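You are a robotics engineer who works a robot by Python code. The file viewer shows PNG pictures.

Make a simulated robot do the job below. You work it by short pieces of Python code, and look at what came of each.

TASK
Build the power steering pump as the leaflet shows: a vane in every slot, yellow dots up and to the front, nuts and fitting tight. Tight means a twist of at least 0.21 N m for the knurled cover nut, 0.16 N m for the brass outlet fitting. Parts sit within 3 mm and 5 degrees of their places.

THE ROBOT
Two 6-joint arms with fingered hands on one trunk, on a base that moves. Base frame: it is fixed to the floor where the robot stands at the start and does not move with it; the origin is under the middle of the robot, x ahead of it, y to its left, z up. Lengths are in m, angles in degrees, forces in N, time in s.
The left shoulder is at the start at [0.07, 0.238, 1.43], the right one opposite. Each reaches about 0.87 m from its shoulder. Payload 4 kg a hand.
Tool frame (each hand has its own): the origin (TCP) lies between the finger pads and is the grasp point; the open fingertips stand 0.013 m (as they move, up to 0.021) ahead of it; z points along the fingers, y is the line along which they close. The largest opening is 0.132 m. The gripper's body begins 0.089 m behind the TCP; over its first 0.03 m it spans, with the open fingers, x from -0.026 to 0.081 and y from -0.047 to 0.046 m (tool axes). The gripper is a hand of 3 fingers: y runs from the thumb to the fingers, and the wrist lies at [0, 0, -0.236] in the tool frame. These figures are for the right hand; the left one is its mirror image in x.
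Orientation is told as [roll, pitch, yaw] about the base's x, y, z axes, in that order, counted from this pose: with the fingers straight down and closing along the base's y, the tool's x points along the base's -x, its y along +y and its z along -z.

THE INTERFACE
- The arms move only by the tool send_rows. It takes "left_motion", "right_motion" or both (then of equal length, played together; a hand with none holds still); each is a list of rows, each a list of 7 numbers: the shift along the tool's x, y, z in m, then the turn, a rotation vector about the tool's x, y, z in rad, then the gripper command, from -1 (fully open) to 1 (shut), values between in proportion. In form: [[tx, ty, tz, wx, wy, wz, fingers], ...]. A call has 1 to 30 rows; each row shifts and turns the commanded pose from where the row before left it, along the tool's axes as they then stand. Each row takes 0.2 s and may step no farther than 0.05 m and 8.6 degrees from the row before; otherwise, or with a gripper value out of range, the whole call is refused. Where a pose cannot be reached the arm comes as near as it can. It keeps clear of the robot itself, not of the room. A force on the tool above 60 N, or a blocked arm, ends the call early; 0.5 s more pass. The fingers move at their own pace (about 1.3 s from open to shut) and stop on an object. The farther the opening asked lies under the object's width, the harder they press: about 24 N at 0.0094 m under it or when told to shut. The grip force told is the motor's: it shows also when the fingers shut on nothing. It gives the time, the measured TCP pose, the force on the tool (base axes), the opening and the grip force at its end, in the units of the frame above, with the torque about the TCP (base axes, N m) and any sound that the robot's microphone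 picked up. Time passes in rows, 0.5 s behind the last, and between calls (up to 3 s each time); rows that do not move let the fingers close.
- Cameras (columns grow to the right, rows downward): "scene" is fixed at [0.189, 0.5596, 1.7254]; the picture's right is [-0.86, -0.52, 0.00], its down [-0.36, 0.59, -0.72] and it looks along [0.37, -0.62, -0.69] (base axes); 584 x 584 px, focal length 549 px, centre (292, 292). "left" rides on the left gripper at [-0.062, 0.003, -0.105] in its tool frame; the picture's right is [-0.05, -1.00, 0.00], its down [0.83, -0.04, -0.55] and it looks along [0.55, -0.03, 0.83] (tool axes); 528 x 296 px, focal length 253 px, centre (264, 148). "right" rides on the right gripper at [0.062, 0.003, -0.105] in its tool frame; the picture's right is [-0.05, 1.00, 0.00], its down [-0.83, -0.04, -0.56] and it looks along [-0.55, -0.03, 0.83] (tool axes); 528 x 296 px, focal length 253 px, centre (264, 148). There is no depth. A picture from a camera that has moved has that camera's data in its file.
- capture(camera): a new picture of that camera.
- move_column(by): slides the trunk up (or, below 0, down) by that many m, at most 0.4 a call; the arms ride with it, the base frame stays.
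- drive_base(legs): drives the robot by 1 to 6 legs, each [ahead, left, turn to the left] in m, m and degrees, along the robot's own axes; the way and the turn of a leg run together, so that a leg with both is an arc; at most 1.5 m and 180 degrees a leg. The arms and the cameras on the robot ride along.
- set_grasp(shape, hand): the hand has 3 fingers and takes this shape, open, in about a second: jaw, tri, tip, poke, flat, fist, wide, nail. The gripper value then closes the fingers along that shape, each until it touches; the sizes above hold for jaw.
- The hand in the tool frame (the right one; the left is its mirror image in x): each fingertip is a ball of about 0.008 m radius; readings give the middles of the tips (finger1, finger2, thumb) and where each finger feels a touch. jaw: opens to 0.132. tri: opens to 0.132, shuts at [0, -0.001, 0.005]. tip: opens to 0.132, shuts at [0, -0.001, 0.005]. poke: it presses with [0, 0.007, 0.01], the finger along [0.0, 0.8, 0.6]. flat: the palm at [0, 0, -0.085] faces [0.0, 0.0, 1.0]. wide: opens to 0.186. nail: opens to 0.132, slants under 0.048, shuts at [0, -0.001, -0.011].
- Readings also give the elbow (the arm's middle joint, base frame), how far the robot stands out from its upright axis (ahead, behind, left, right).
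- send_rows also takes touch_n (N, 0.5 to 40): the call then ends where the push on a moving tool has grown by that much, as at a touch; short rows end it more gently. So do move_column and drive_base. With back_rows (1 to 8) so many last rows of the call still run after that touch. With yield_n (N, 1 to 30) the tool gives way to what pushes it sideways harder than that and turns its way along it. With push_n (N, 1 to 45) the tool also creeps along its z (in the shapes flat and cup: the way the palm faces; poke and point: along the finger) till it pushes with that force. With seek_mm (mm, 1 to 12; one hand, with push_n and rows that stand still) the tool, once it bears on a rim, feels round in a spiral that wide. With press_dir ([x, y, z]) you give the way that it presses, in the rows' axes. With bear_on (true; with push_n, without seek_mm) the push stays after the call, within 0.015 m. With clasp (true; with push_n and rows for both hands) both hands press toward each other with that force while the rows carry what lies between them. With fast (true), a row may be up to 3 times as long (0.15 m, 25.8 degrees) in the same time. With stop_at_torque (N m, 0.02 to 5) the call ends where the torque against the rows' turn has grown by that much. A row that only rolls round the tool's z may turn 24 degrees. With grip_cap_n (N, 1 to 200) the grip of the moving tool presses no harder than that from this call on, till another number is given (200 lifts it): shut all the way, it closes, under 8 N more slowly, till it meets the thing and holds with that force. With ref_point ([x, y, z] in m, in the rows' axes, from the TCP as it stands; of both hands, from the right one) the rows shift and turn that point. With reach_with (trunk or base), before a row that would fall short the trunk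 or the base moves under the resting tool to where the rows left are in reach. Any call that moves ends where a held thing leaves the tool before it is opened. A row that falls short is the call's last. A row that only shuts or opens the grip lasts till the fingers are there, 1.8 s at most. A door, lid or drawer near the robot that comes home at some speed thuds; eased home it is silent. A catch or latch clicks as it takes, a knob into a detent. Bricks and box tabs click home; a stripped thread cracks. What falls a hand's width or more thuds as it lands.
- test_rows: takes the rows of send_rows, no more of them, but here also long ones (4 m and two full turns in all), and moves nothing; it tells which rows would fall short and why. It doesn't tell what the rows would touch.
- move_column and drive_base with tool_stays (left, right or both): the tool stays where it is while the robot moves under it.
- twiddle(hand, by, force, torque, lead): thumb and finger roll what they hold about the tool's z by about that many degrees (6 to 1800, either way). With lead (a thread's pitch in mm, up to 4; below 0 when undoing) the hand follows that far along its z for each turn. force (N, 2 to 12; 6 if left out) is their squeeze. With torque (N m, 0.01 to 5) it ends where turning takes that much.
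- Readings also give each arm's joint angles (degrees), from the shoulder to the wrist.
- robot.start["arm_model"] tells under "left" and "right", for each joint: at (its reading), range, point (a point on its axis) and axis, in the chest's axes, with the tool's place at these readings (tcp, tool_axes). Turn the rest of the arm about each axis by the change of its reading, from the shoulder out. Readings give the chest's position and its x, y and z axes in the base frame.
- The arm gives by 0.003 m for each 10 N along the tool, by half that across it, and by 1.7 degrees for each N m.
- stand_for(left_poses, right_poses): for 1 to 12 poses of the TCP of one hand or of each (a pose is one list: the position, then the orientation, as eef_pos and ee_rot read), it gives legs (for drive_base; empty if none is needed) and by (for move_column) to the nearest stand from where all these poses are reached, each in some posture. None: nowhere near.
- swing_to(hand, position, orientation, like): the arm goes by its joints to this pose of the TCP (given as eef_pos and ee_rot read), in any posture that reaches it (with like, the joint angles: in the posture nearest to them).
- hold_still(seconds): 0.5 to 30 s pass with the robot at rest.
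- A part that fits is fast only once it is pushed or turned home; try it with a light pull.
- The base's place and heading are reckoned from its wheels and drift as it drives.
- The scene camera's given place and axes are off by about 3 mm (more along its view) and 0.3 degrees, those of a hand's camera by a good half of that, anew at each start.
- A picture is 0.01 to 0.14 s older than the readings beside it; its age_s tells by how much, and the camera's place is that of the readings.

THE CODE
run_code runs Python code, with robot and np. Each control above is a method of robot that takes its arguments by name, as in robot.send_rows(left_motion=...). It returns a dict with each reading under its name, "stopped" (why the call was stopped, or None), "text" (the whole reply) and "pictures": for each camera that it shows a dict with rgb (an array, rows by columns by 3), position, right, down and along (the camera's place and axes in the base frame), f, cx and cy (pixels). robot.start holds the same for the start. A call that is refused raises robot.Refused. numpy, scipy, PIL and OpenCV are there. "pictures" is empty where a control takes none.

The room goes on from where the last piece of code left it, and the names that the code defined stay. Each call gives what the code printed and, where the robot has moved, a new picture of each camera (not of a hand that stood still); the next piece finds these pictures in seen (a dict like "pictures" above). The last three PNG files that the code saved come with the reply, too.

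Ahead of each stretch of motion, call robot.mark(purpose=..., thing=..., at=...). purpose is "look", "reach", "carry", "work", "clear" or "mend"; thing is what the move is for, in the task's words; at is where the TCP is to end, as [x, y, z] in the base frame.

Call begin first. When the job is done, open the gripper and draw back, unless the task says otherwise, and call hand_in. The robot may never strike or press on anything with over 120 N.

Request:
begin()

```text
The code runs in /workdir/runs/start0.
time_s: 0.0
left_eef_pos: [0.4124, 0.4232, 0.9856]
left_ee_rot: [0.0, 0.1, 0.0]
left_ft_force: [0.4, -1.0, -0.7]
left_torque: [0.0, -0.01, 0.02]
left_grip_width: 0.1319
left_gripper_force: 0.0
left_shape: jaw
left_fingertips: [[-0.0117, 0.0732, 0.0051], [0.0119, 0.0736, 0.0045], [0.0, -0.075, 0.0038]]
left_joint angles: [-0.9, 42.5, 0.0, 104.1, 43.2, -99.4, 99.6]
left_elbow: [0.0971, 0.4545, 1.193]
right_eef_pos: [0.3623, -0.3315, 1.1408]
right_ee_rot: [0.1, 0.1, 0.1]
right_ft_force: [0.4, -0.5, -0.4]
right_torque: [0.01, 0.01, -0.02]
right_grip_width: 0.132
right_gripper_force: 0.2
right_shape: jaw
right_fingertips: [[0.0118, 0.0745, 0.0055], [-0.0115, 0.0732, 0.0054], [0.0001, -0.0751, 0.0038]]
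right_joint angles: [-27.1, 132.4, 0.0, 133.0, -79.0, 42.0, 138.7]
right_elbow: [0.1954, -0.4743, 1.6091]
trunk travel left (down, up): [-0.875, 0.065]
robot x, y, heading: [-0.0015, 0.0005, 0.2]
stands out: [0.499, 0.235, 0.526, 0.555]
chest position: [0.0023, -0.0003, 1.4298]
chest axes: [[1.0, 0.0, -0.0019], [0.0, 1.0, -0.0001], [0.0019, 0.0001, 1.0]]
at 0 s; pictures: scene, right, left
```

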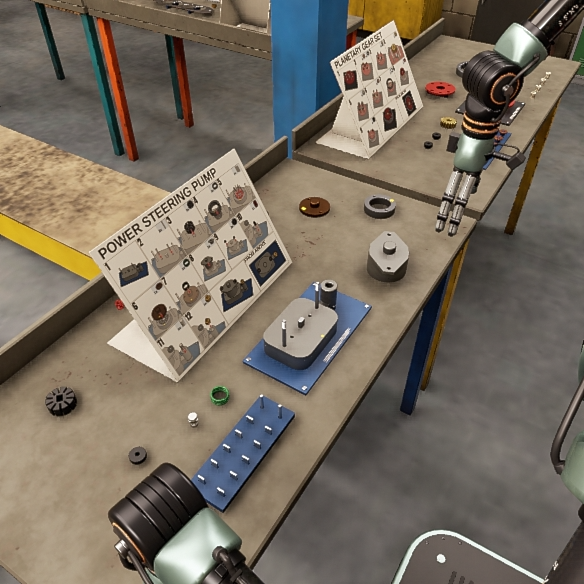

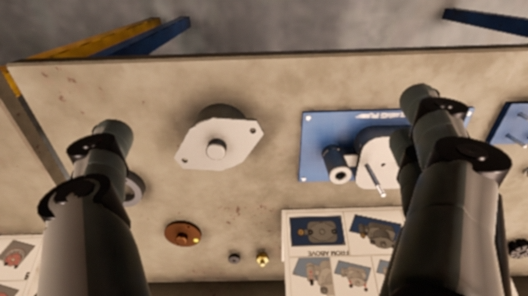

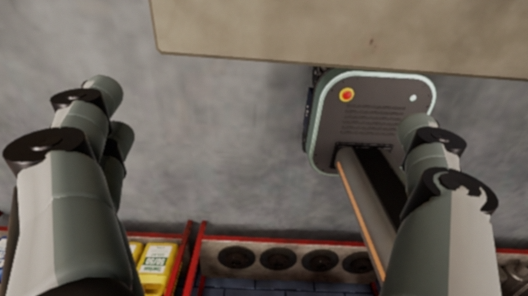

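```python
import numpy as np, cv2
from PIL import Image
st=robot.start
print(st.keys())
for k,v in st['pictures'].items():
    print(k,{a:(b if a!='rgb' else b.shape) for a,b in v.items()})
print(st['arm_model'])
def crop(p,x0,y0,x1,y1,s,name):
    im=p['rgb'] if isinstance(p,dict) else p
    im=Image.fromarray(np.array(im).astype(np.uint8)[y0:y1,x0:x1]).resize((int((x1-x0)*s),int((y1-y0)*s)),Image.LANCZOS)
    im.save(name)
sc=st['pictures']['scene']
crop(sc,80,140,300,390,5,'a.png')
crop(sc,230,180,430,400,5,'b.png')
crop(sc,30,360,310,520,4,'c.png')
```

```text
dict_keys(['stopped', 'text', 'time_s', 'left_eef_pos', 'left_ee_rot', 'left_ft_force', 'left_torque', 'left_grip_width', 'left_gripper_force', 'left_shape', 'left_fingertips', 'left_joint angles', 'left_elbow', 'right_eef_pos', 'right_ee_rot', 'right_ft_force', 'right_torque', 'right_grip_width', 'right_gripper_force', 'right_shape', 'right_fingertips', 'right_joint angles', 'right_elbow', 'trunk travel left (down, up)', 'robot x, y, heading', 'stands out', 'chest position', 'chest axes', 'pictures', 'arm_model'])
scene {'position': array([0.189 , 0.5596, 1.7254]), 'right': array([-0.8564, -0.5163,  0.    ]), 'down': array([-0.3574,  0.5929, -0.7216]), 'along': array([ 0.3725, -0.618 , -0.6923]), 'f': 549.4, 'cx': 292.0, 'cy': 292.0, 'age_s': 0.038, 'rgb': (584, 584, 3)}
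right {'position': array([ 0.2995, -0.3285,  1.2447]), 'right': array([5.220e-02, 9.986e-01, 6.000e-04]), 'down': array([ 0.8311, -0.0438,  0.5545]), 'along': array([ 0.5537, -0.0285, -0.8322]), 'f': 253.4, 'cx': 264.0, 'cy': 148.0, 'age_s': 0.025, 'rgb': (296, 528, 3)}
left {'position': array([0.4742, 0.424 , 1.091 ]), 'right': array([ 5.120e-02, -9.987e-01,  1.000e-04]), 'down': array([-0.8305, -0.0426,  0.5554]), 'along': array([-0.5547, -0.0285, -0.8316]), 'f': 253.4, 'cx': 264.0, 'cy': 148.0, 'age_s': 0.034, 'rgb': (296, 528, 3)}
{'left': {'at': [-0.91, 42.45, 0.0, 104.09, 43.16, -99.41, 99.59], 'range': [[-66.0, 170.0], [-23.0, 147.0], [0.0, 0.0], [2.0, 144.0], [-164.0, 164.0], [-115.0, 115.0], [-172.0, 172.0]], 'point': [[0.0673, 0.1677, 0.0006], [0.0673, 0.2375, 0.0006], [0.0663, 0.3024, -0.0704], [0.0939, 0.4539, -0.2363], [0.1991, 0.4569, -0.241], [0.4077, 0.4216, -0.2054], [0.4078, 0.4216, -0.2604]], 'axis': [[0.0, -1.0, -0.0001], [0.9999, 0.0, -0.0139], [0.0, 0.0, 0.0], [-0.0094, -0.7378, -0.675], [-0.9723, 0.1643, -0.1661], [-0.1666, -0.986, -0.0005], [-0.0027, -0.0001, 1.0]], 'slides': [False, False, False, False, False, False, False], 'tcp': [0.4083, 0.4217, -0.4418], 'tool_axes': [[-1.0, 0.0, -0.0027], [0.0, 1.0, 0.0001], [0.0027, 0.0001, -1.0]]}, 'right': {'at': [-27.13, 132.37, 0.0, 133.0, -78.96, 42.0, 138.69], 'range': [[-66.0, 170.0], [-23.0, 147.0], [0.0, 0.0], [2.0, 144.0], [-164.0, 164.0], [-115.0, 115.0], [-172.0, 172.0]], 'point': [[0.0673, -0.168, 0.0005], [0.0673, -0.2378, 0.0005], [0.0968, -0.3089, 0.0583], [0.1921, -0.4747, 0.1794], [0.2617, -0.4399, 0.1084], [0.3567, -0.3318, -0.0507], [0.3568, -0.3318, -0.1057]], 'axis': [[0.0, -1.0, -0.0001], [-0.8908, 0.0, 0.4543], [0.0, 0.0, 0.0], [0.3356, 0.6739, 0.6582], [0.4427, 0.5039, -0.7417], [-0.7518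, 0.6594, -0.0008], [0.0021, 0.0012, -1.0]], 'slides': [False, False, False, False, False, False, False], 'tcp': [0.3571, -0.3316, -0.2871], 'tool_axes': [[-1.0, -0.001, -0.0021], [-0.001, 1.0, 0.0012], [0.0021, 0.0012, -1.0]]}}
at 0 s; pictures: a.png, b.png, c.png
```

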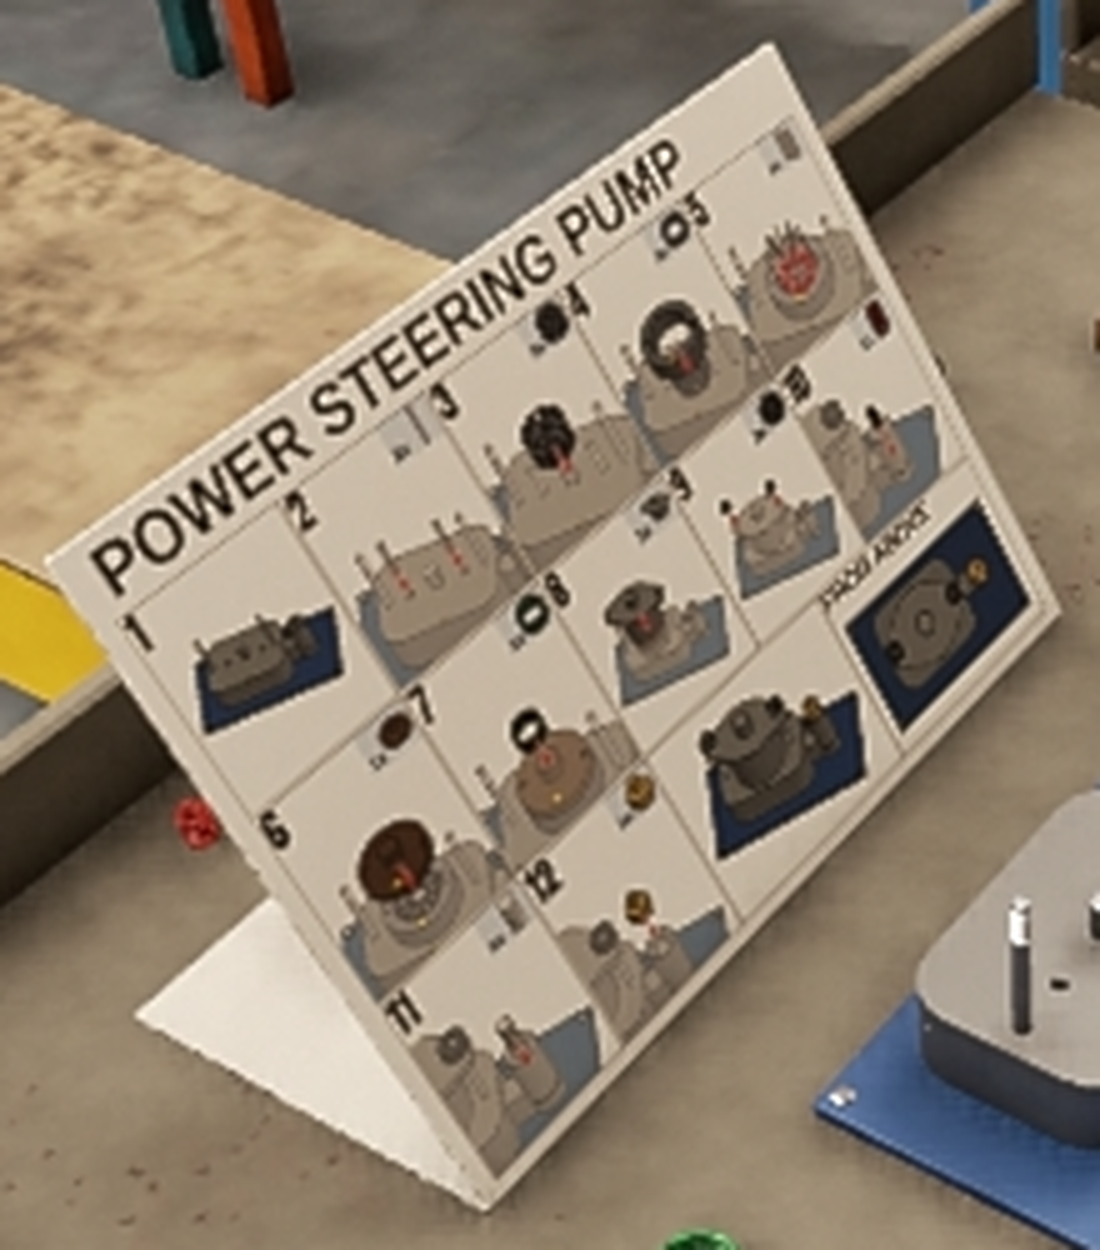

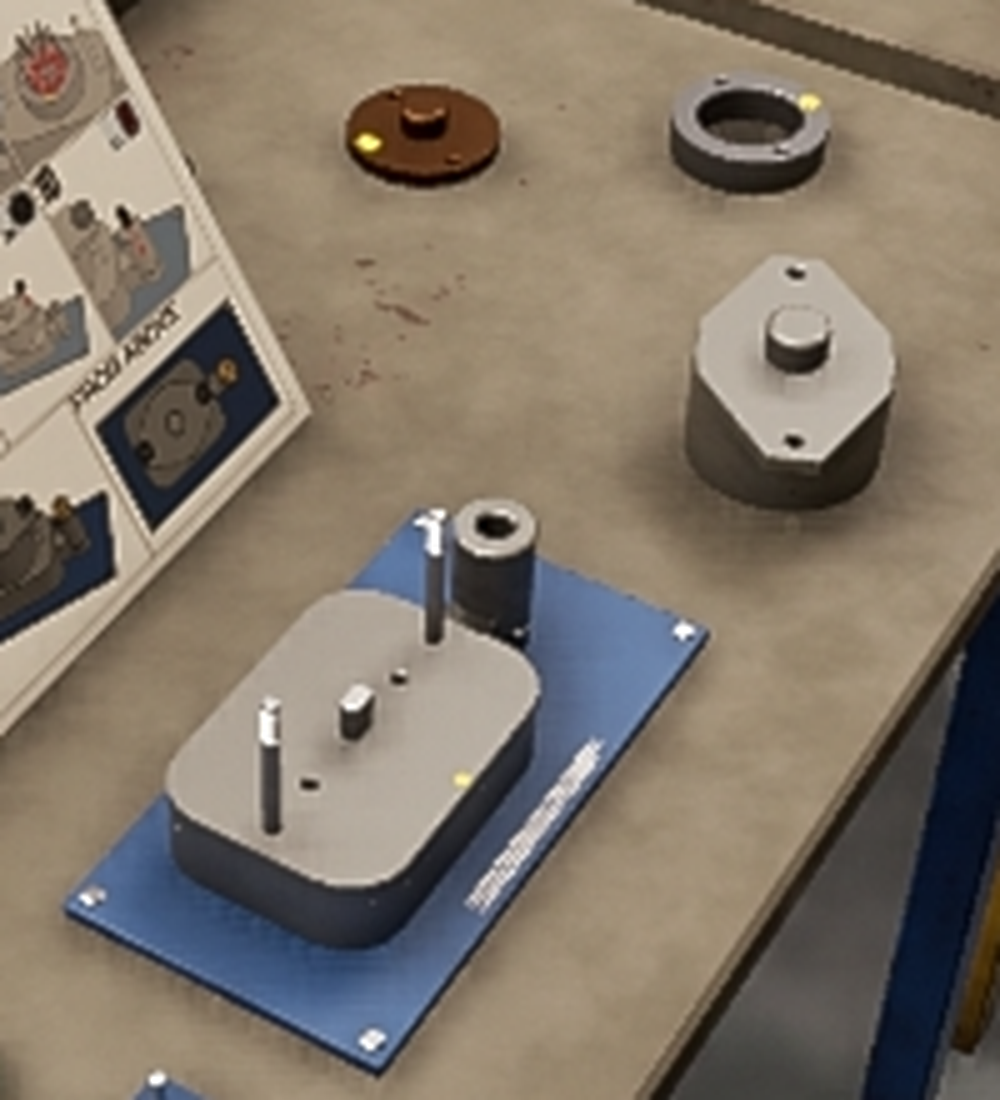

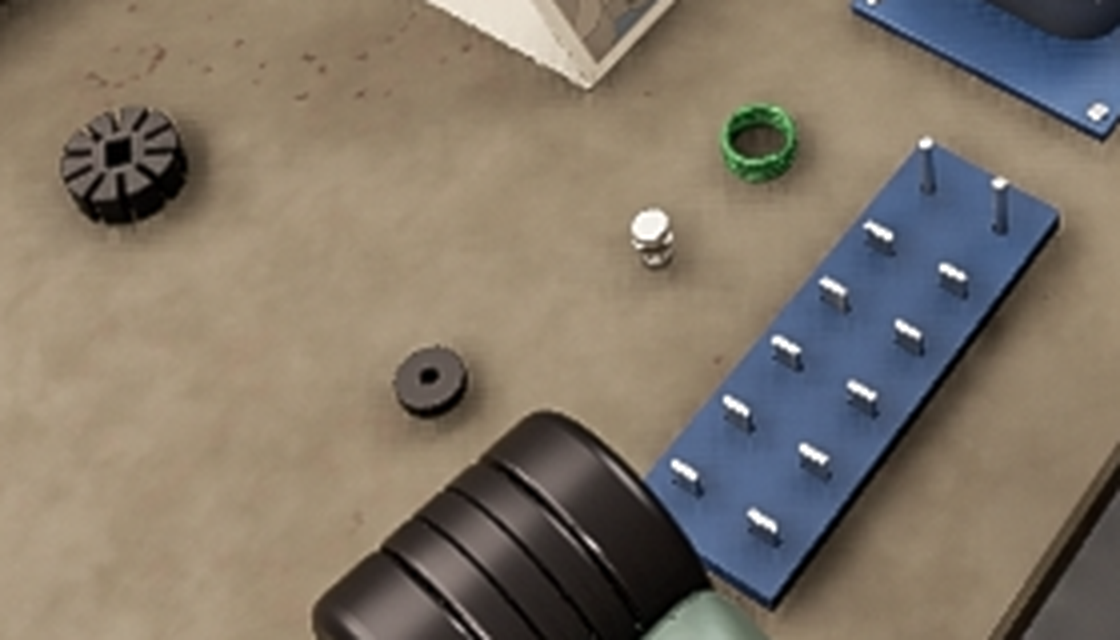

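```python
R0=st['pictures']['right'];L0=st['pictures']['left']
crop(R0,100,80,528,296,3.5,'a.png')
src=np.float32([[89,251.5],[234,148.5],[292,262],[177,382]])
W,H=1500,1100
M=cv2.getPerspectiveTransform(src,np.float32([[0,0],[W,0],[W,H],[0,H]]))
Image.fromarray(cv2.warpPerspective(np.array(sc['rgb']).astype(np.uint8),M,(W,H),flags=cv2.INTER_LANCZOS4)).save('b.png')
def ray(p,u,v):
    d=np.array(p['along'])+np.array(p['right'])*(u-p['cx'])/p['f']+np.array(p['down'])*(v-p['cy'])/p['f']
    return np.array(p['position']),d/np.linalg.norm(d)
def onz(p,u,v,z):
    o,d=ray(p,u,v); return o+d*(z-o[2])/d[2]
def proj(p,X):
    q=np.array(X)-np.array(p['position']); zz=q@np.array(p['along'])
    return np.stack([p['cx']+p['f']*(q@np.array(p['right']))/zz,p['cy']+p['f']*(q@np.array(p['down']))/zz],-1)
def tri(obs):
    A=np.zeros((3,3));b=np.zeros(3)
    for p,u,v in obs:
        o,d=ray(p,u,v);P=np.eye(3)-np.outer(d,d);A+=P;b+=P@o
    X=np.linalg.solve(A,b)
    return X,[np.round(proj(p,X)-[u,v],1) for p,u,v in obs]
print(tri([(sc,230+684/5,180+630/5),(R0,308,117.5)]))
print(tri([(sc,230+368/5,180+143/5),(R0,196.5,240.5)]))
print(tri([(sc,230+795/5,180+273/5),(R0,185,160.5)]))
print(tri([(sc,230+793/5,180+440/5),(R0,253,130)]))
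```

```text
(array([ 0.49407391, -0.26373041,  0.85842157]), [array([-1.2, -1.2]), array([ 0.2, -2.3])])
(array([ 0.79908329, -0.51108398,  0.86439758]), [array([-0.4, -2.3]), array([ 1.2, -2.6])])
(array([ 0.53736883, -0.46993016,  0.90577634]), [array([-0.9, -1.7]), array([ 0.7, -2.8])])
(array([ 0.48728676, -0.35454155,  0.90543004]), [array([-1. , -1.1]), array([ 0.3, -2.2])])
at 0 s; pictures: a.png, b.png
```

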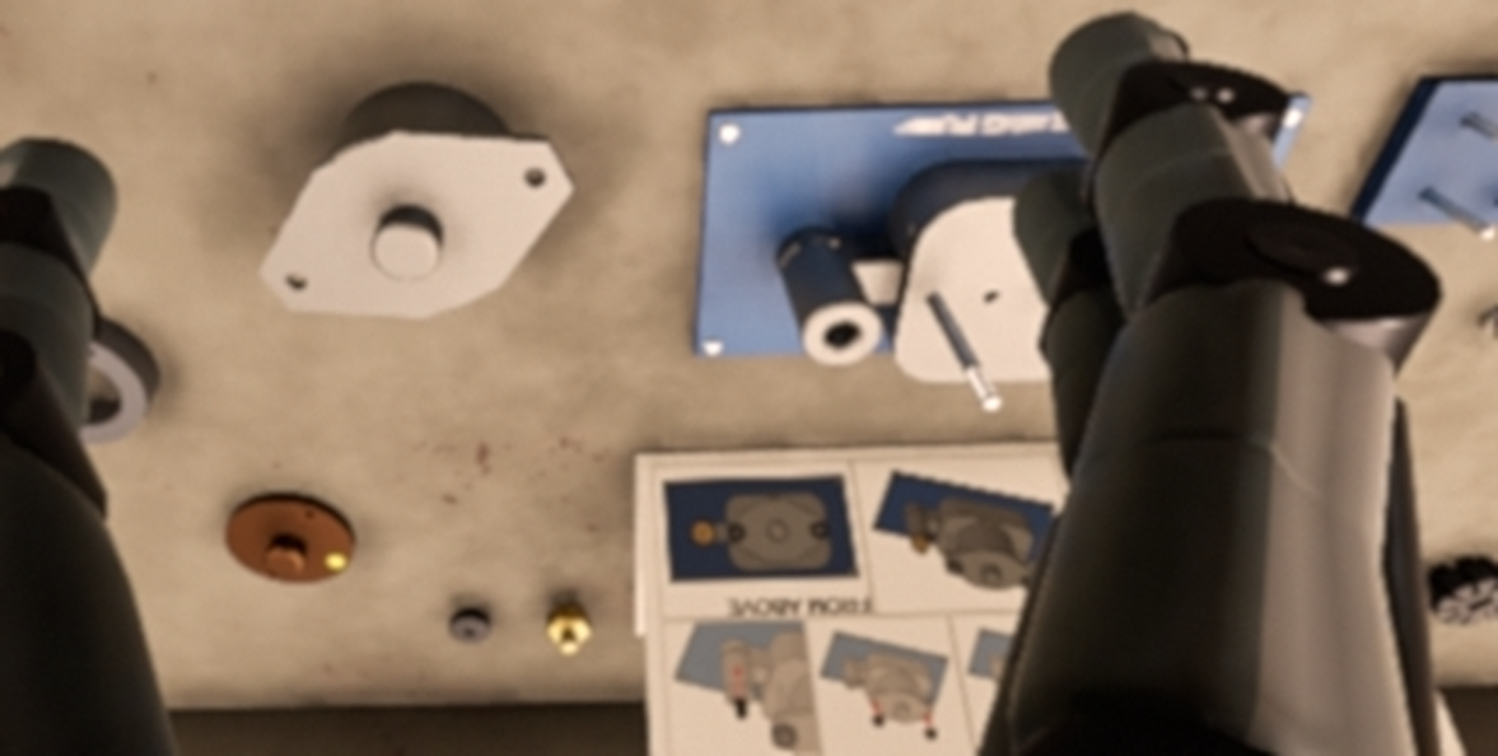

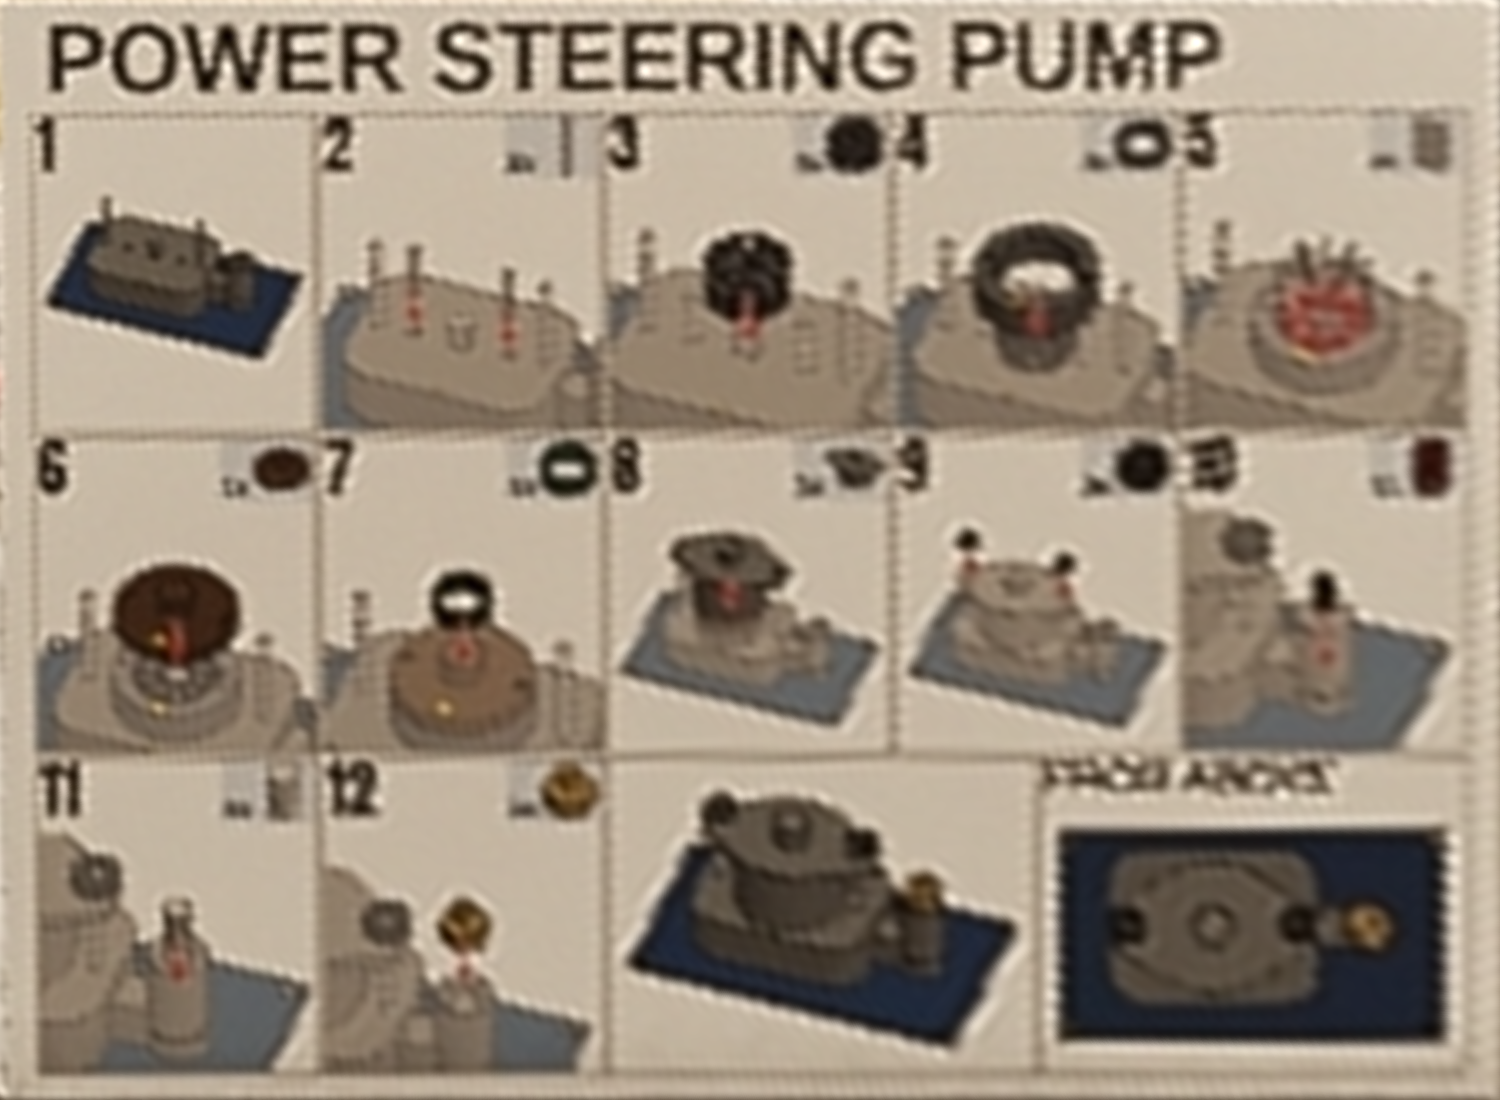

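```python
def ortho(p,z,x0,x1,y0,y1,res,name=None,grid=0.05):
    # picture up = +x, left = +y
    xs=np.arange(x1,x0,-res); ys=np.arange(y1,y0,-res)
    X,Y=np.meshgrid(xs,ys,indexing='ij')
    P=np.stack([X,Y,np.full_like(X,z)],-1)
    uv=proj(p,P).astype(np.float32)
    im=cv2.remap(np.array(p['rgb']).astype(np.uint8),uv[...,0]-0.5,uv[...,1]-0.5,cv2.INTER_CUBIC)
    if grid:
        for gx in np.arange(np.ceil(x0/grid)*grid,x1,grid):
            r=int(round((x1-gx)/res)); cv2.line(im,(0,r),(12,r),(0,255,255),1); cv2.putText(im,'%.3f'%gx,(14,r+4),0,0.4,(0,255,255),1)
            for gy in np.arange(np.ceil(y0/grid)*grid,y1,grid):
                c=int(round((y1-gy)/res)); cv2.drawMarker(im,(c,r),(0,255,255),0,5,1)
        for gy in np.arange(np.ceil(y0/grid)*grid,y1,grid):
            c=int(round((y1-gy)/res)); cv2.putText(im,'%.3f'%gy,(c-18,12),0,0.4,(0,255,255),1)
    if name: Image.fromarray(im).save(name)
    return im
ortho(sc,0.853,0.35,1.05,-0.7,0.55,0.0008,'a.png',0.1)
ortho(R0,0.853,0.35,1.05,-0.7,0.55,0.0008,'b.png',0.1)
for n,(u,v,z) in dict(rotor=(61,398,.87),nutL=(137.5,454,.862),spool=(193,416,.875),green=(220,394,.862),red=(119,304,.865),plate=(314.5,206,.858),ring=(380,204,.87),cover=(389,246,.92),shaft=(301,320,.90),d1=(261.5,396,.885),d2=(280,406,.885),v0=(201,478,.87),v9=(268,429,.87)).items():
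    print(n,onz(sc,u,v,z).round(3))
```

```text
rotor [0.872 0.265 0.87 ]
nutL [0.674 0.275 0.862]
spool [0.633 0.171 0.875]
green [0.626 0.1   0.862]
red [0.96  0.022 0.865]
plate [ 0.778 -0.536  0.858]
ring [ 0.623 -0.621  0.87 ]
cover [ 0.509 -0.408  0.92 ]
shaft [ 0.574 -0.115  0.9  ]
d1 [0.546 0.076 0.885]
d2 [0.505 0.077 0.885]
v0 [0.548 0.257 0.87 ]
v9 [0.504 0.121 0.87 ]
at 0 s; pictures: a.png, b.png
```

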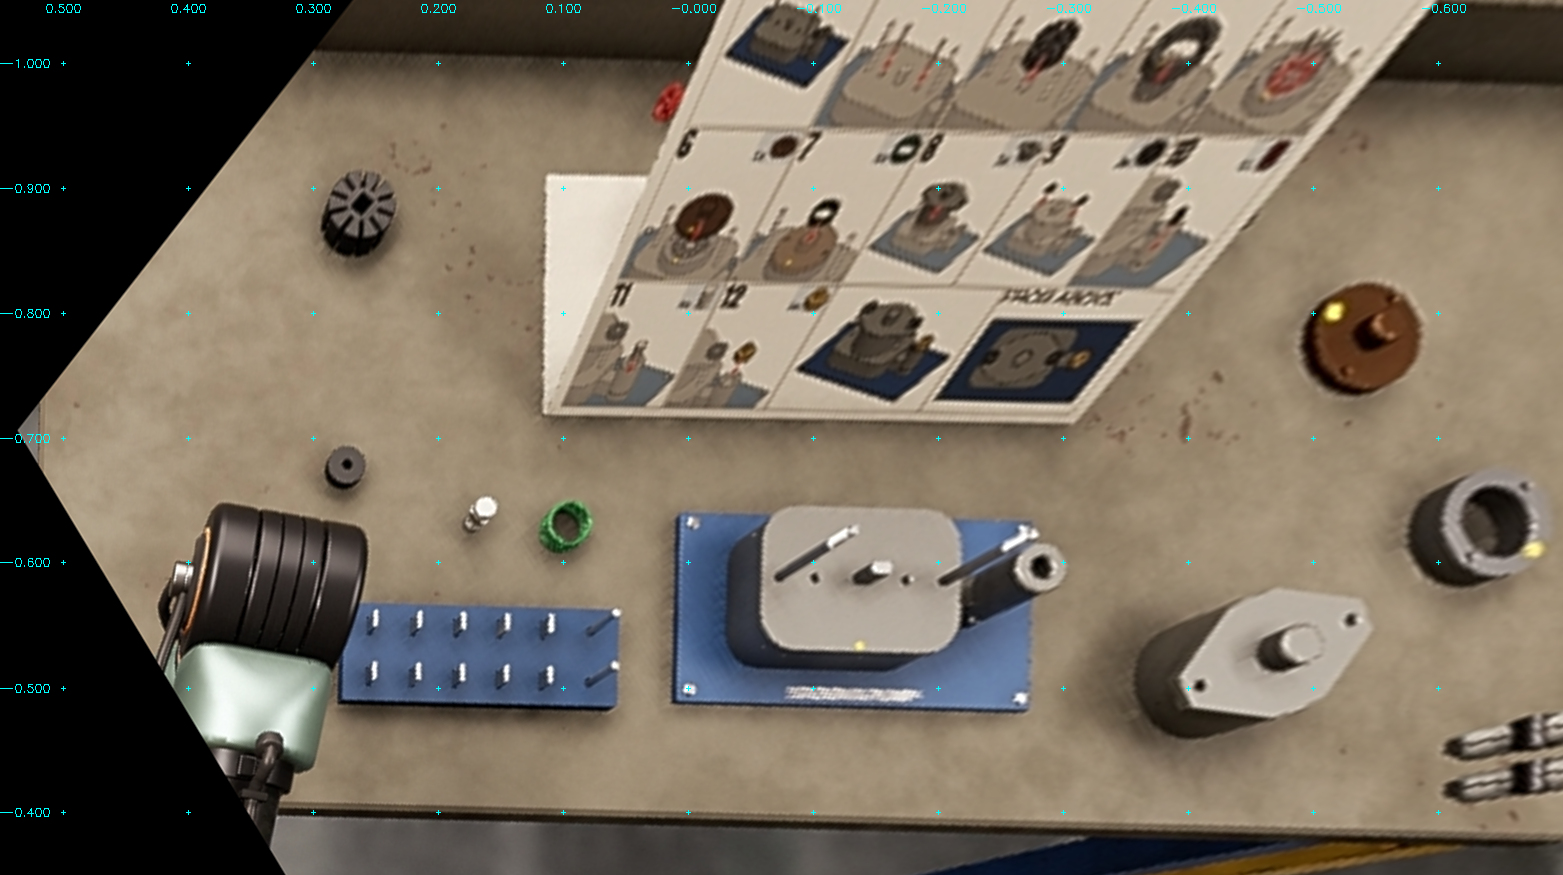

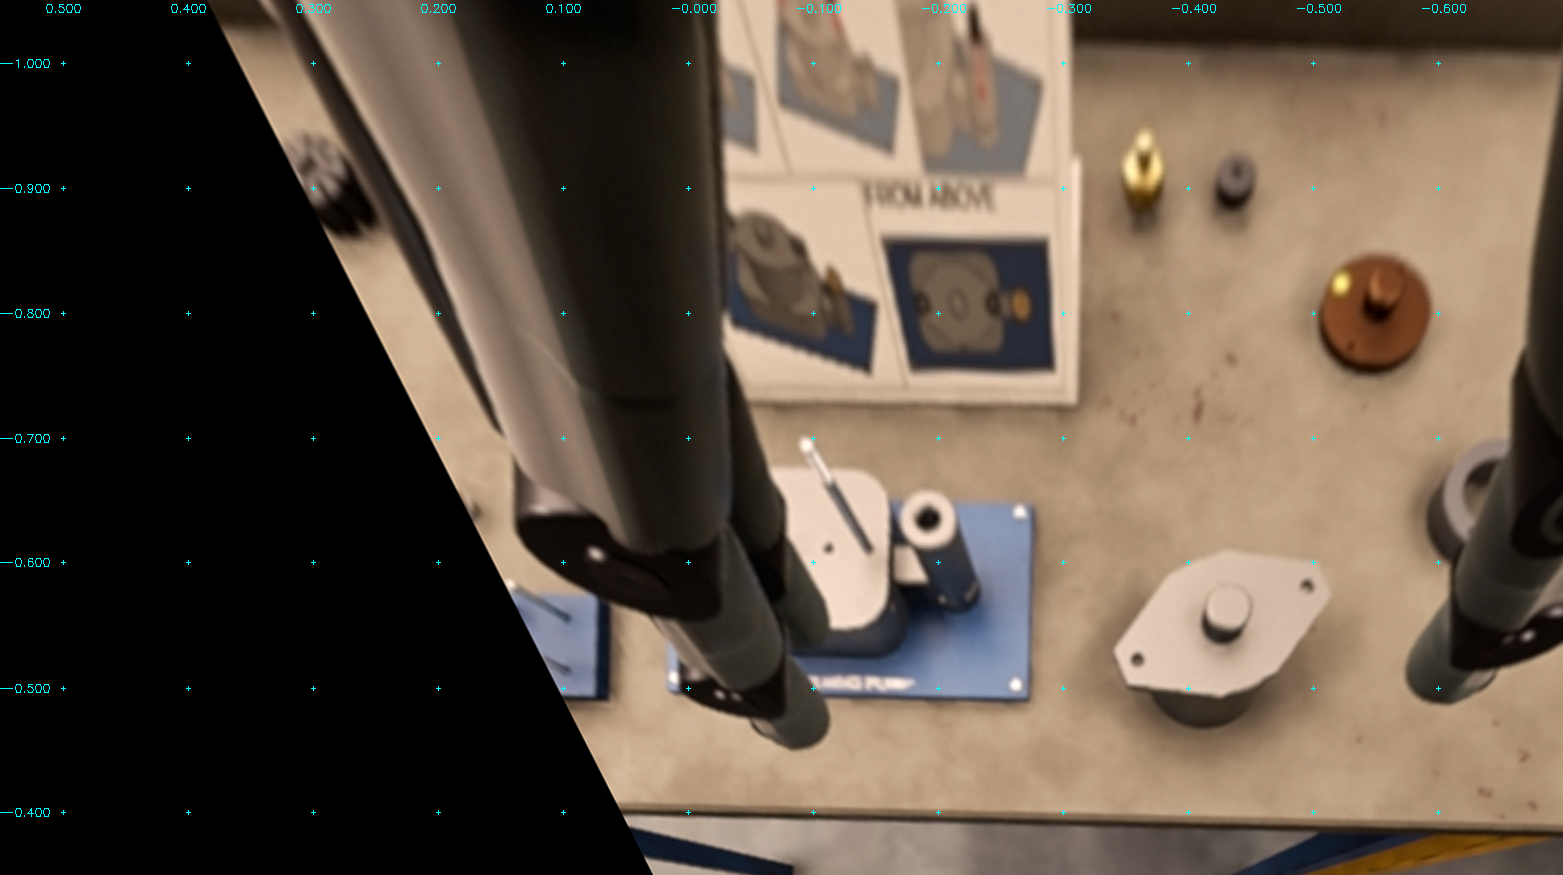

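```python
from scipy.spatial.transform import Rotation as Rot
from scipy.optimize import least_squares
AM=st['arm_model']
R_DOWN=np.array([[-1,0,0],[0,1,0],[0,0,-1.]]).T
def rpy2R(rpy): return Rot.from_euler('xyz',rpy,degrees=True).as_matrix()@R_DOWN
def R2rpy(R): return Rot.from_matrix(R@R_DOWN.T).as_euler('xyz',degrees=True)
def fk(h,q):
    m=AM[h];R=np.eye(3);t=np.zeros(3);pts=[]
    for i in range(7):
        p=np.array(m['point'][i]);a=np.array(m['axis'][i]);pts.append(R@p+t)
        if i==2: continue
        Ri=Rot.from_rotvec(a/np.linalg.norm(a)*np.radians(q[i]-m['at'][i])).as_matrix()
        t=R@(p-Ri@p)+t;R=R@Ri
    return R@np.array(m['tcp'])+t,R@np.array(m['tool_axes']).T,np.array(pts)
IDX=[0,1,3,4,5,6]
def ik(h,pos,R,q0,chest):
    m=AM[h];rg=np.array(m['range'])[IDX]
    def f(x):
        q=np.zeros(7);q[IDX]=x;p,Rr,_=fk(h,q)
        return np.r_[(p+chest-pos)*1000,Rot.from_matrix(Rr@R.T).as_rotvec()*300]
    x0=np.clip(np.array(q0,float)[IDX],rg[:,0]+.01,rg[:,1]-.01)
    s=least_squares(f,x0,bounds=(rg[:,0],rg[:,1]),max_nfev=60)
    q=np.zeros(7);q[IDX]=s.x
    return q,np.linalg.norm(s.fun),fk(h,q)[2]+chest
np.set_printoptions(precision=4,suppress=True,linewidth=160)
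# leaflet corners
print(tri([(sc,292,262),(R0,281.5,209.5)]))
bl=onz(sc,177,382,.853);br=onz(sc,292,262,.853);print(bl,br)
for uv,b in (((89,251.5),bl),((234,148.5),br)):
    o,d=ray(sc,*uv); print('top',o+d*(b[1]-o[1])/d[1])
for uv in [(345,70),(435,90),(310,165),(345,145),(385,150)]:
    print(uv,onz(L0,*uv,0.2).round(3),onz(L0,*uv,0.3).round(3))
crop(L0,280,40,480,296,4,'a.png')
crop(sc,380,330,584,584,4,'b.png')
qL=st['left_joint angles'];qR=st['right_joint angles']
for ch in ([0.2,0,1.43],[0.25,0,1.35],[0.30,0,1.35],[0.30,0,1.3]):
    ch=np.array(ch);print('chest',ch)
    for h,n,p,yaw in [('left','dowel',(0.505,.077,.89),0),('left','vane',(0.505,.257,.88),0),('left','pump',(.57,-.115,.92),0),('left','rotor',(.87,.265,.87),0),('left','red',(.955,.02,.87),0),('right','pump',(.57,-.115,.92),0),('right','ring',(.62,-.62,.87),0),('right','plate',(.785,-.54,.87),0),('right','nut',(.89,-.435,.865),0),('right','cover',(.51,-.41,.92),0)]:
        q,e,pts=ik(h,np.array(p),rpy2R([0,0,yaw]),qL if h=='left' else qR,ch)
        print(' ',h,n,q.round(0),round(e,1),pts[3].round(2))
```

```text
(array([ 0.7157, -0.3106,  0.8563]), [array([-0.7, -1.7]), array([ 0.5, -2.1])])
[0.7199 0.1153 0.853 ] [ 0.7128 -0.3094  0.853 ]
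top [0.8639 0.1153 1.1224]
top [ 0.8619 -0.3094  1.1159]
(345, 70) [0.223 0.127 0.2  ] [0.251 0.16  0.3  ]
(435, 90) [ 0.167 -0.22   0.2  ] [ 0.202 -0.148  0.3  ]
(310, 165) [-0.2    0.185  0.2  ] [-0.124  0.212  0.3  ]
(345, 145) [-0.088  0.055  0.2  ] [-0.025  0.096  0.3  ]
(385, 150) [-0.104 -0.121  0.2  ] [-0.039 -0.06   0.3  ]
chest [0.2  0.   1.43]
  left dowel [-17. -23.   0. 107. -16. -92.  83.] 53.3 [0.21 0.11 1.14]
  left vane [-20.   5.   0. 114.   5. -95.  92.] 0.0 [0.19 0.27 1.12]
  left pump [ 17. -23.   0.  62.  -4. -90.  99.] 166.3 [0.38 0.11 1.16]
  left rotor [ 56.   2.   0.  11.   1. -62.  88.] 38.1 [0.55 0.25 1.27]
  left red [ 57. -16.   0.  11.  -9. -57. 106.] 126.3 [0.54 0.15 1.29]
  right pump [-66. 147.   0. 130. -15. -17.  74.] 182.4 [ 0.52 -0.41  1.51]
  right ring [-66. 114.   0.  83. -56.  22.  78.] 99.6 [ 0.4  -0.53  1.46]
  right plate [-66. 136.   0.  83. -38.  20.  83.] 166.5 [ 0.49 -0.46  1.5 ]
  right nut [-66. 147.   0.  83. -17.  17.  74.] 218.3 [ 0.52 -0.41  1.51]
  right cover [ -24.   49.    0.  112. -136.   81.  107.] 0.0 [ 0.21 -0.48  1.22]
chest [0.25 0.   1.35]
  left dowel [ -24.  -23.    0.  128.  -12. -106.   78.] 85.3 [0.22 0.11 1.07]
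  left vane [ -28.    9.    0.  135.    9. -106.   97.] 0.0 [0.2  0.29 1.06]
  left pump [   5.  -23.    0.   94.   -1. -110.   94.] 209.3 [0.38 0.11 1.06]
  left rotor [ 42.   3.   0.  48.   2. -91.  88.] 0.0 [0.55 0.25 1.13]
  left red [ 62. -18.   0.  11.  -8. -68. 108.] 63.1 [0.6  0.14 1.24]
  right pump [ -52.  147.    0.  135. -108.    6.  172.] 157.6 [ 0.55 -0.41  1.49]
  right ring [-66. 114.   0.  78. -47.  30.  69.] 13.9 [ 0.45 -0.53  1.38]
  right plate [-66. 136.   0.  80. -33.  26.  78.] 79.1 [ 0.54 -0.46  1.42]
  right nut [-66. 147.   0.  81. -16.  23.  73.] 132.4 [ 0.57 -0.41  1.43]
  right cover [ -44.   90.    0.  127. -120.   59.  137.] 26.6 [ 0.34 -0.56  1.33]
chest [0.3  0.   1.35]
  left dowel [ -36.  -23.    0.  135.   -9. -101.   75.] 93.7 [0.22 0.11 1.09]
  left vane [ -39.   12.    0.  140.    9. -101.   99.] 0.0 [0.19 0.3  1.09]
  left pump [  -7.  -23.    0.  107.    1. -110.   90.] 225.4 [0.36 0.11 1.05]
  left rotor [ 30.   3.   0.  68.   3. -99.  89.] 0.0 [0.55 0.26 1.09]
  left red [ 61. -19.   0.  11.  -9. -71. 109.] 27.3 [0.65 0.13 1.23]
  right pump [ -53.  147.    0.  138. -107.    8.  172.] 154.8 [ 0.6  -0.41  1.49]
  right ring [-60. 104.   0.  82. -64.  33.  76.] 0.0 [ 0.45 -0.55  1.36]
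  right plate [-66. 132.   0.  83. -39.  26.  80.] 53.6 [ 0.58 -0.48  1.41]
  right nut [-66. 147.   0.  84. -23.  22.  79.] 101.4 [ 0.62 -0.41  1.43]
  right cover [ -51.   90.    0.  132. -129.   60.  145.] 49.9 [ 0.39 -0.56  1.33]
chest [0.3 0.  1.3]
  left dowel [ -33.  -23.    0.  143.   -9. -113.   75.] 103.5 [0.23 0.11 1.04]
  left vane [ -33.   15.    0.  144.   14. -111.  103.] 20.4 [0.22 0.32 1.03]
  left pump [  -8.  -23.    0.  115.    4. -115.   90.] 238.3 [0.36 0.11 1.  ]
  left rotor [  31.    4.    0.   75.    3. -107.   89.] 0.0 [0.56 0.26 1.04]
  left red [ 66. -19.   0.  11.  -8. -76. 110.] 13.8 [0.66 0.13 1.2 ]
  right pump [ -44.  147.    0.  144. -104.   11.  172.] 139.5 [ 0.58 -0.41  1.47]
  right ring [-37.  90.   0.  83. -85.  55.  81.] 18.2 [ 0.39 -0.56  1.28]
  right plate [-66. 135.   0.  78. -32.  33.  74.] 16.5 [ 0.59 -0.47  1.37]
  right nut [-66. 147.   0.  79. -17.  28.  73.] 70.7 [ 0.62 -0.41  1.38]
  right cover [ -42.   90.    0.  138. -123.   72.  146.] 72.8 [ 0.39 -0.56  1.28]
at 0 s; pictures: a.png, b.png
```

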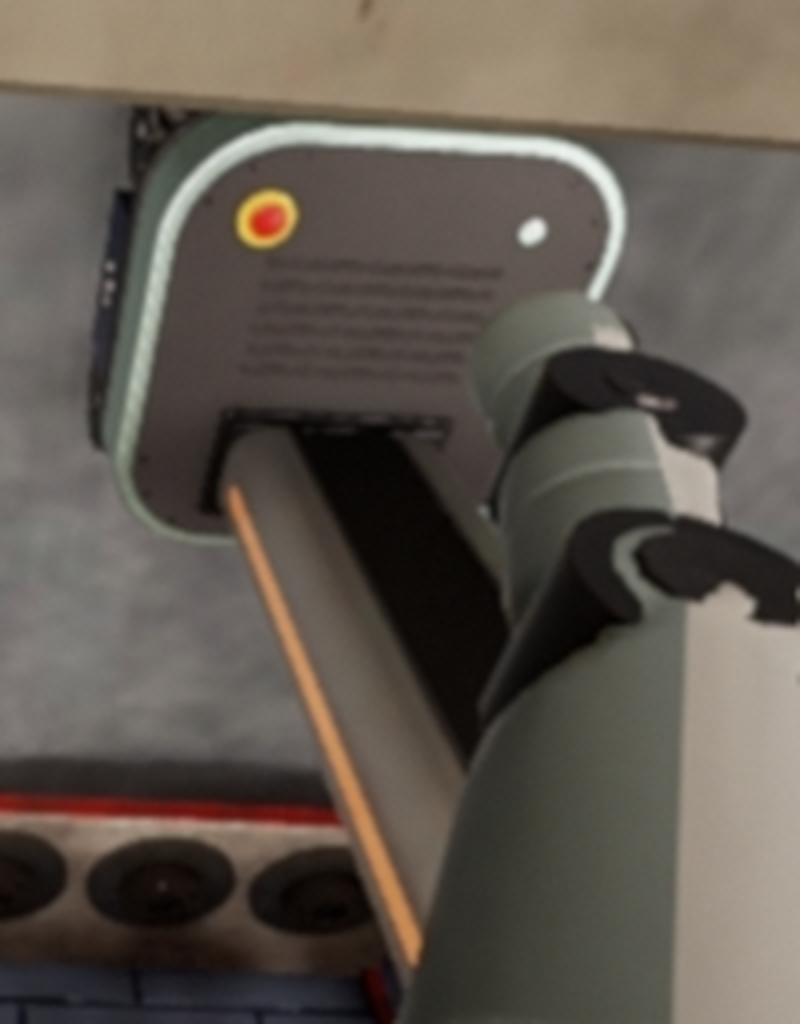

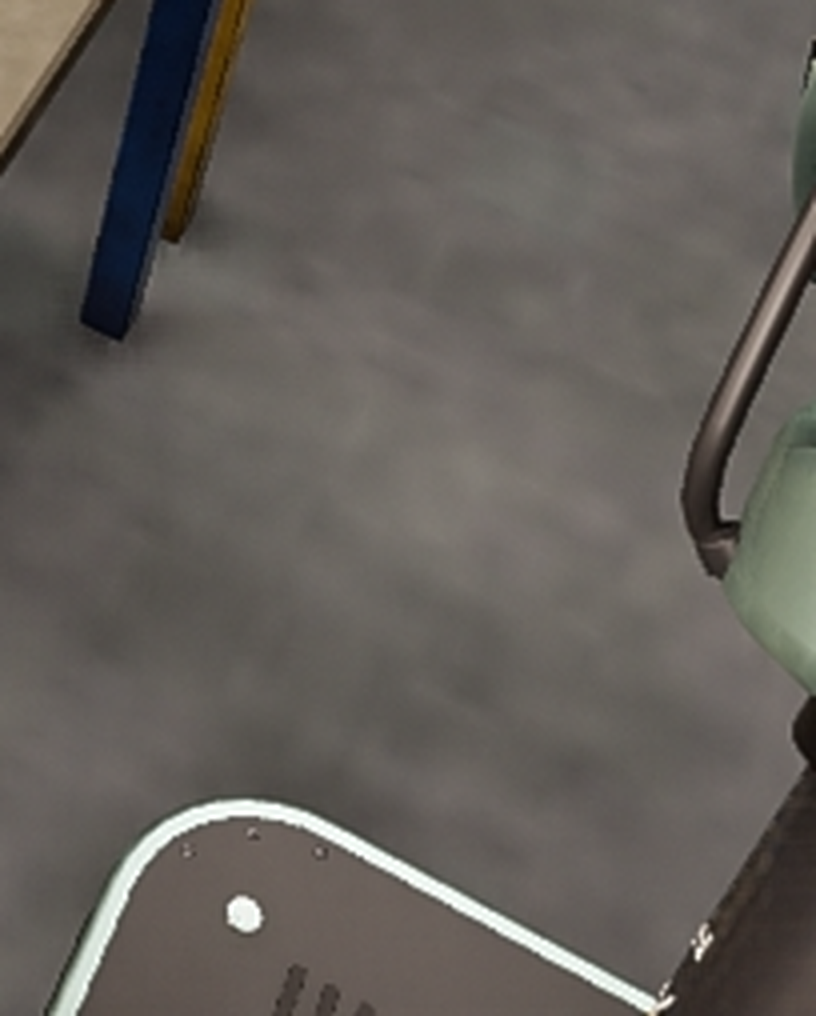

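```python
def rodr(a,t):
    K=np.array([[0,-a[2],a[1]],[a[2],0,-a[0]],[-a[1],a[0],0]]);return np.eye(3)+np.sin(t)*K+(1-np.cos(t))*K@K
MP={h:(np.array(AM[h]['point']),np.array([np.array(a)/max(np.linalg.norm(a),1e-9) for a in AM[h]['axis']]),np.array(AM[h]['at']),np.array(AM[h]['tcp']),np.array(AM[h]['tool_axes']).T,np.array(AM[h]['range'])) for h in AM}
def fk2(h,q):
    P,A,at,tcp,TA,rg=MP[h];R=np.eye(3);t=np.zeros(3);pts=np.zeros((7,3));ax=np.zeros((7,3))
    for i in range(7):
        pts[i]=R@P[i]+t;ax[i]=R@A[i]
        if i==2: continue
        Ri=rodr(A[i],np.radians(q[i]-at[i]));t=R@(P[i]-Ri@P[i])+t;R=R@Ri
    return R@tcp+t,R@TA,pts,ax
def Rz(d): return rodr(np.array([0,0,1.]),np.radians(d))
def ik2(h,pos,R,stand,q0=None):
    # stand=(x,y,heading,chest z); no joint limits, returns margins
    Rb=Rz(stand[2]);c=np.array([stand[0],stand[1],stand[3]])
    p=Rb.T@(np.array(pos)-c);Rt=Rb.T@R
    if q0 is None: q0=[10,15,0,80,10 if h=='left' else -10,-90,0]
    q=np.array(q0,float)
    for it in range(40):
        x,Rr,pts,ax=fk2(h,q)
        e=np.r_[p-x,0.3*cv2.Rodrigues(Rt@Rr.T)[0].ravel()]
        if np.linalg.norm(e)<2e-4: break
        J=np.r_[np.cross(ax[IDX],x-pts[IDX]).T,0.3*ax[IDX].T]
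        dq=np.linalg.solve(J.T@J+1e-4*np.eye(6),J.T@e);dq*=min(1,0.5/np.abs(dq).max())
        q[IDX]+=np.degrees(dq)
    rg=MP[h][5];q[6]=(q[6]+180)%360-180
    mg=np.minimum(q-rg[:,0],rg[:,1]-q)[IDX]
    return q,np.linalg.norm(e)*1000,mg,pts@Rb.T+c
for h in ('left','right'):
    for yaw in (0,-90,90,180):
        q,e,mg,pts=ik2(h,(0.6,0.25 if h=='left' else -0.25,0.9),rpy2R([0,0,yaw]),(0.2,0,0,1.4));print(h,yaw,q.round(0),round(e,1))
print('leg',onz(sc,408,412,0),'tbl corner',onz(L0,158,52,.853))
PL={'dowel':(.505,.077,.89),'v0':(.505,.257,.875),'pumpR':(.57,-.15,.92),'pumpRhi':(.57,-.15,1.0),'pumpL':(.57,-.05,.97),'rotor':(.87,.265,.875),'rotorhi':(.85,.265,.96),'nut':(.674,.275,.865)}
def score(h,P,stand,verbose=False):
    s=1e9
    for n,p in P.items():
        q,e,mg,pts=ik2(h,p,rpy2R([0,0,-90 if h=='left' else 90]),stand)
        m=min(mg[:5].min(),q[3]-15)-e*2
        if verbose: print('  ',n,q.round(0),round(e,1),'elbow',pts[3].round(2))
        s=min(s,m)
    return s
from scipy.optimize import minimize
for hd in (0,-15,-30):
    r=minimize(lambda x:-score('left',PL,(x[0],x[1],hd,x[2])),[0.25,-0.25,1.38],method='Nelder-Mead',options=dict(maxfev=120,initial_simplex=np.array([0.25,-0.25,1.38])+np.r_[np.zeros((1,3)),0.04*np.eye(3)]))
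    print(hd,r.x,r.fun);score('left',PL,(r.x[0],r.x[1],hd,r.x[2]),True)
```

```text
left 0 [  -2.    3.    0.  107.    3. -106.   91.] 0.0
left -90 [  -2.    3.    0.  107.    3. -106.    1.] 0.0
left 90 [  -2.    3.    0.  107.    3. -106. -179.] 0.0
left 180 [  -2.    3.    0.  107.    3. -106.  -89.] 0.0
right 0 [  -2.    3.    0.  107.    3. -106.  -89.] 0.0
right -90 [  -2.    3.    0.  107.    3. -106.    1.] 0.0
right 90 [  -2.    3.    0.  107.    3. -106. -179.] 0.1
right 180 [  -2.    3.    0.  107.    3. -106.   91.] 0.0
leg [ 0.4197 -0.6534  0.    ] tbl corner [0.4145 0.5166 0.853 ]
0 [ 0.2448 -0.2288  1.3763] 77.72914426244233
   dowel [-30.  29.   0. 130.  25. -96.  18.] 0.0 elbow [0.2  0.16 1.12]
   v0 [-63. 103.   0. 110.  70. -29.  37.] 22.2 elbow [0.31 0.33 1.34]
   pumpR [-21. -55.   0. 119. -50. -87. -23.] 0.0 elbow [ 0.27 -0.25  1.19]
   pumpRhi [-25. -84.   0. 127. -70. -74. -39.] 8.5 elbow [ 0.36 -0.31  1.39]
   pumpL [ -11.  -26.    0.  132.  -29. -117.  -19.] 0.0 elbow [ 0.29 -0.13  1.09]
   rotor [ 52.  22.   0.  23.  14. -78. -24.] 42.7 elbow [0.6  0.13 1.29]
   rotorhi [ 51.  26.   0.  37.  16. -91. -20.] 0.1 elbow [0.56 0.15 1.22]
   nut [  5.  41.   0.  80.  41. -87.  -7.] 0.1 elbow [0.36 0.22 1.14]
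-15 [ 0.4641 -0.307   1.5584] 0.8545477620003348
   dowel [-67.  27.   0.  95.  22. -28.  20.] 0.0 elbow [0.38 0.11 1.42]
   v0 [-59.  40.   0.  62.  99. -20. -49.] 0.1 elbow [0.46 0.15 1.41]
   pumpR [-57. -15.   0. 112. -10. -54.   8.] 0.1 elbow [ 0.33 -0.11  1.36]
   pumpRhi [-67. -24.   0. 129. -11. -61.  -2.] 0.0 elbow [ 0.31 -0.15  1.42]
   pumpL [-67.  13.   0. 123.   6. -56.  23.] 0.1 elbow [0.34 0.04 1.41]
   rotor [ 12.  42.   0.  14.  59. -49. -43.] 0.1 elbow [0.72 0.09 1.33]
   rotorhi [-26.  58.   0.  63.  73. -53. -13.] 0.1 elbow [0.62 0.18 1.39]
   nut [-38.  46.   0.  54.  81. -35. -32.] 0.0 elbow [0.54 0.16 1.36]
-30 [ 0.3619 -0.2863  1.4834] 15.318587561101074
   dowel [-81.  40.   0. 112.  12. -29.  59.] 0.0 elbow [0.43 0.18 1.42]
   v0 [-81.  48.   0.  80. 124.  -8. -46.] 0.1 elbow [0.48 0.2  1.42]
   pumpR [-56.  -6.   0. 128.  -4. -72.  26.] 0.0 elbow [ 0.31 -0.02  1.28]
   pumpRhi [-61. -11.   0. 144.  -5. -83.  21.] 0.0 elbow [ 0.28 -0.04  1.31]
   pumpL [-74.  41.   0. 137.  12. -60.  64.] 0.0 elbow [0.45 0.18 1.39]
   rotor [-13.  55.   0.  34.  82. -54. -28.] 0.1 elbow [0.66 0.12 1.3 ]
   rotorhi [-75.  90.   0.  64. 148. -30. -31.] 2.3 elbow [0.71 0.16 1.46]
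   nut [-64.  60.   0.  67. -70.  24. 155.] 0.0 elbow [0.56 0.19 1.39]
at 0 s; pictures: none, as the robot has not moved
```

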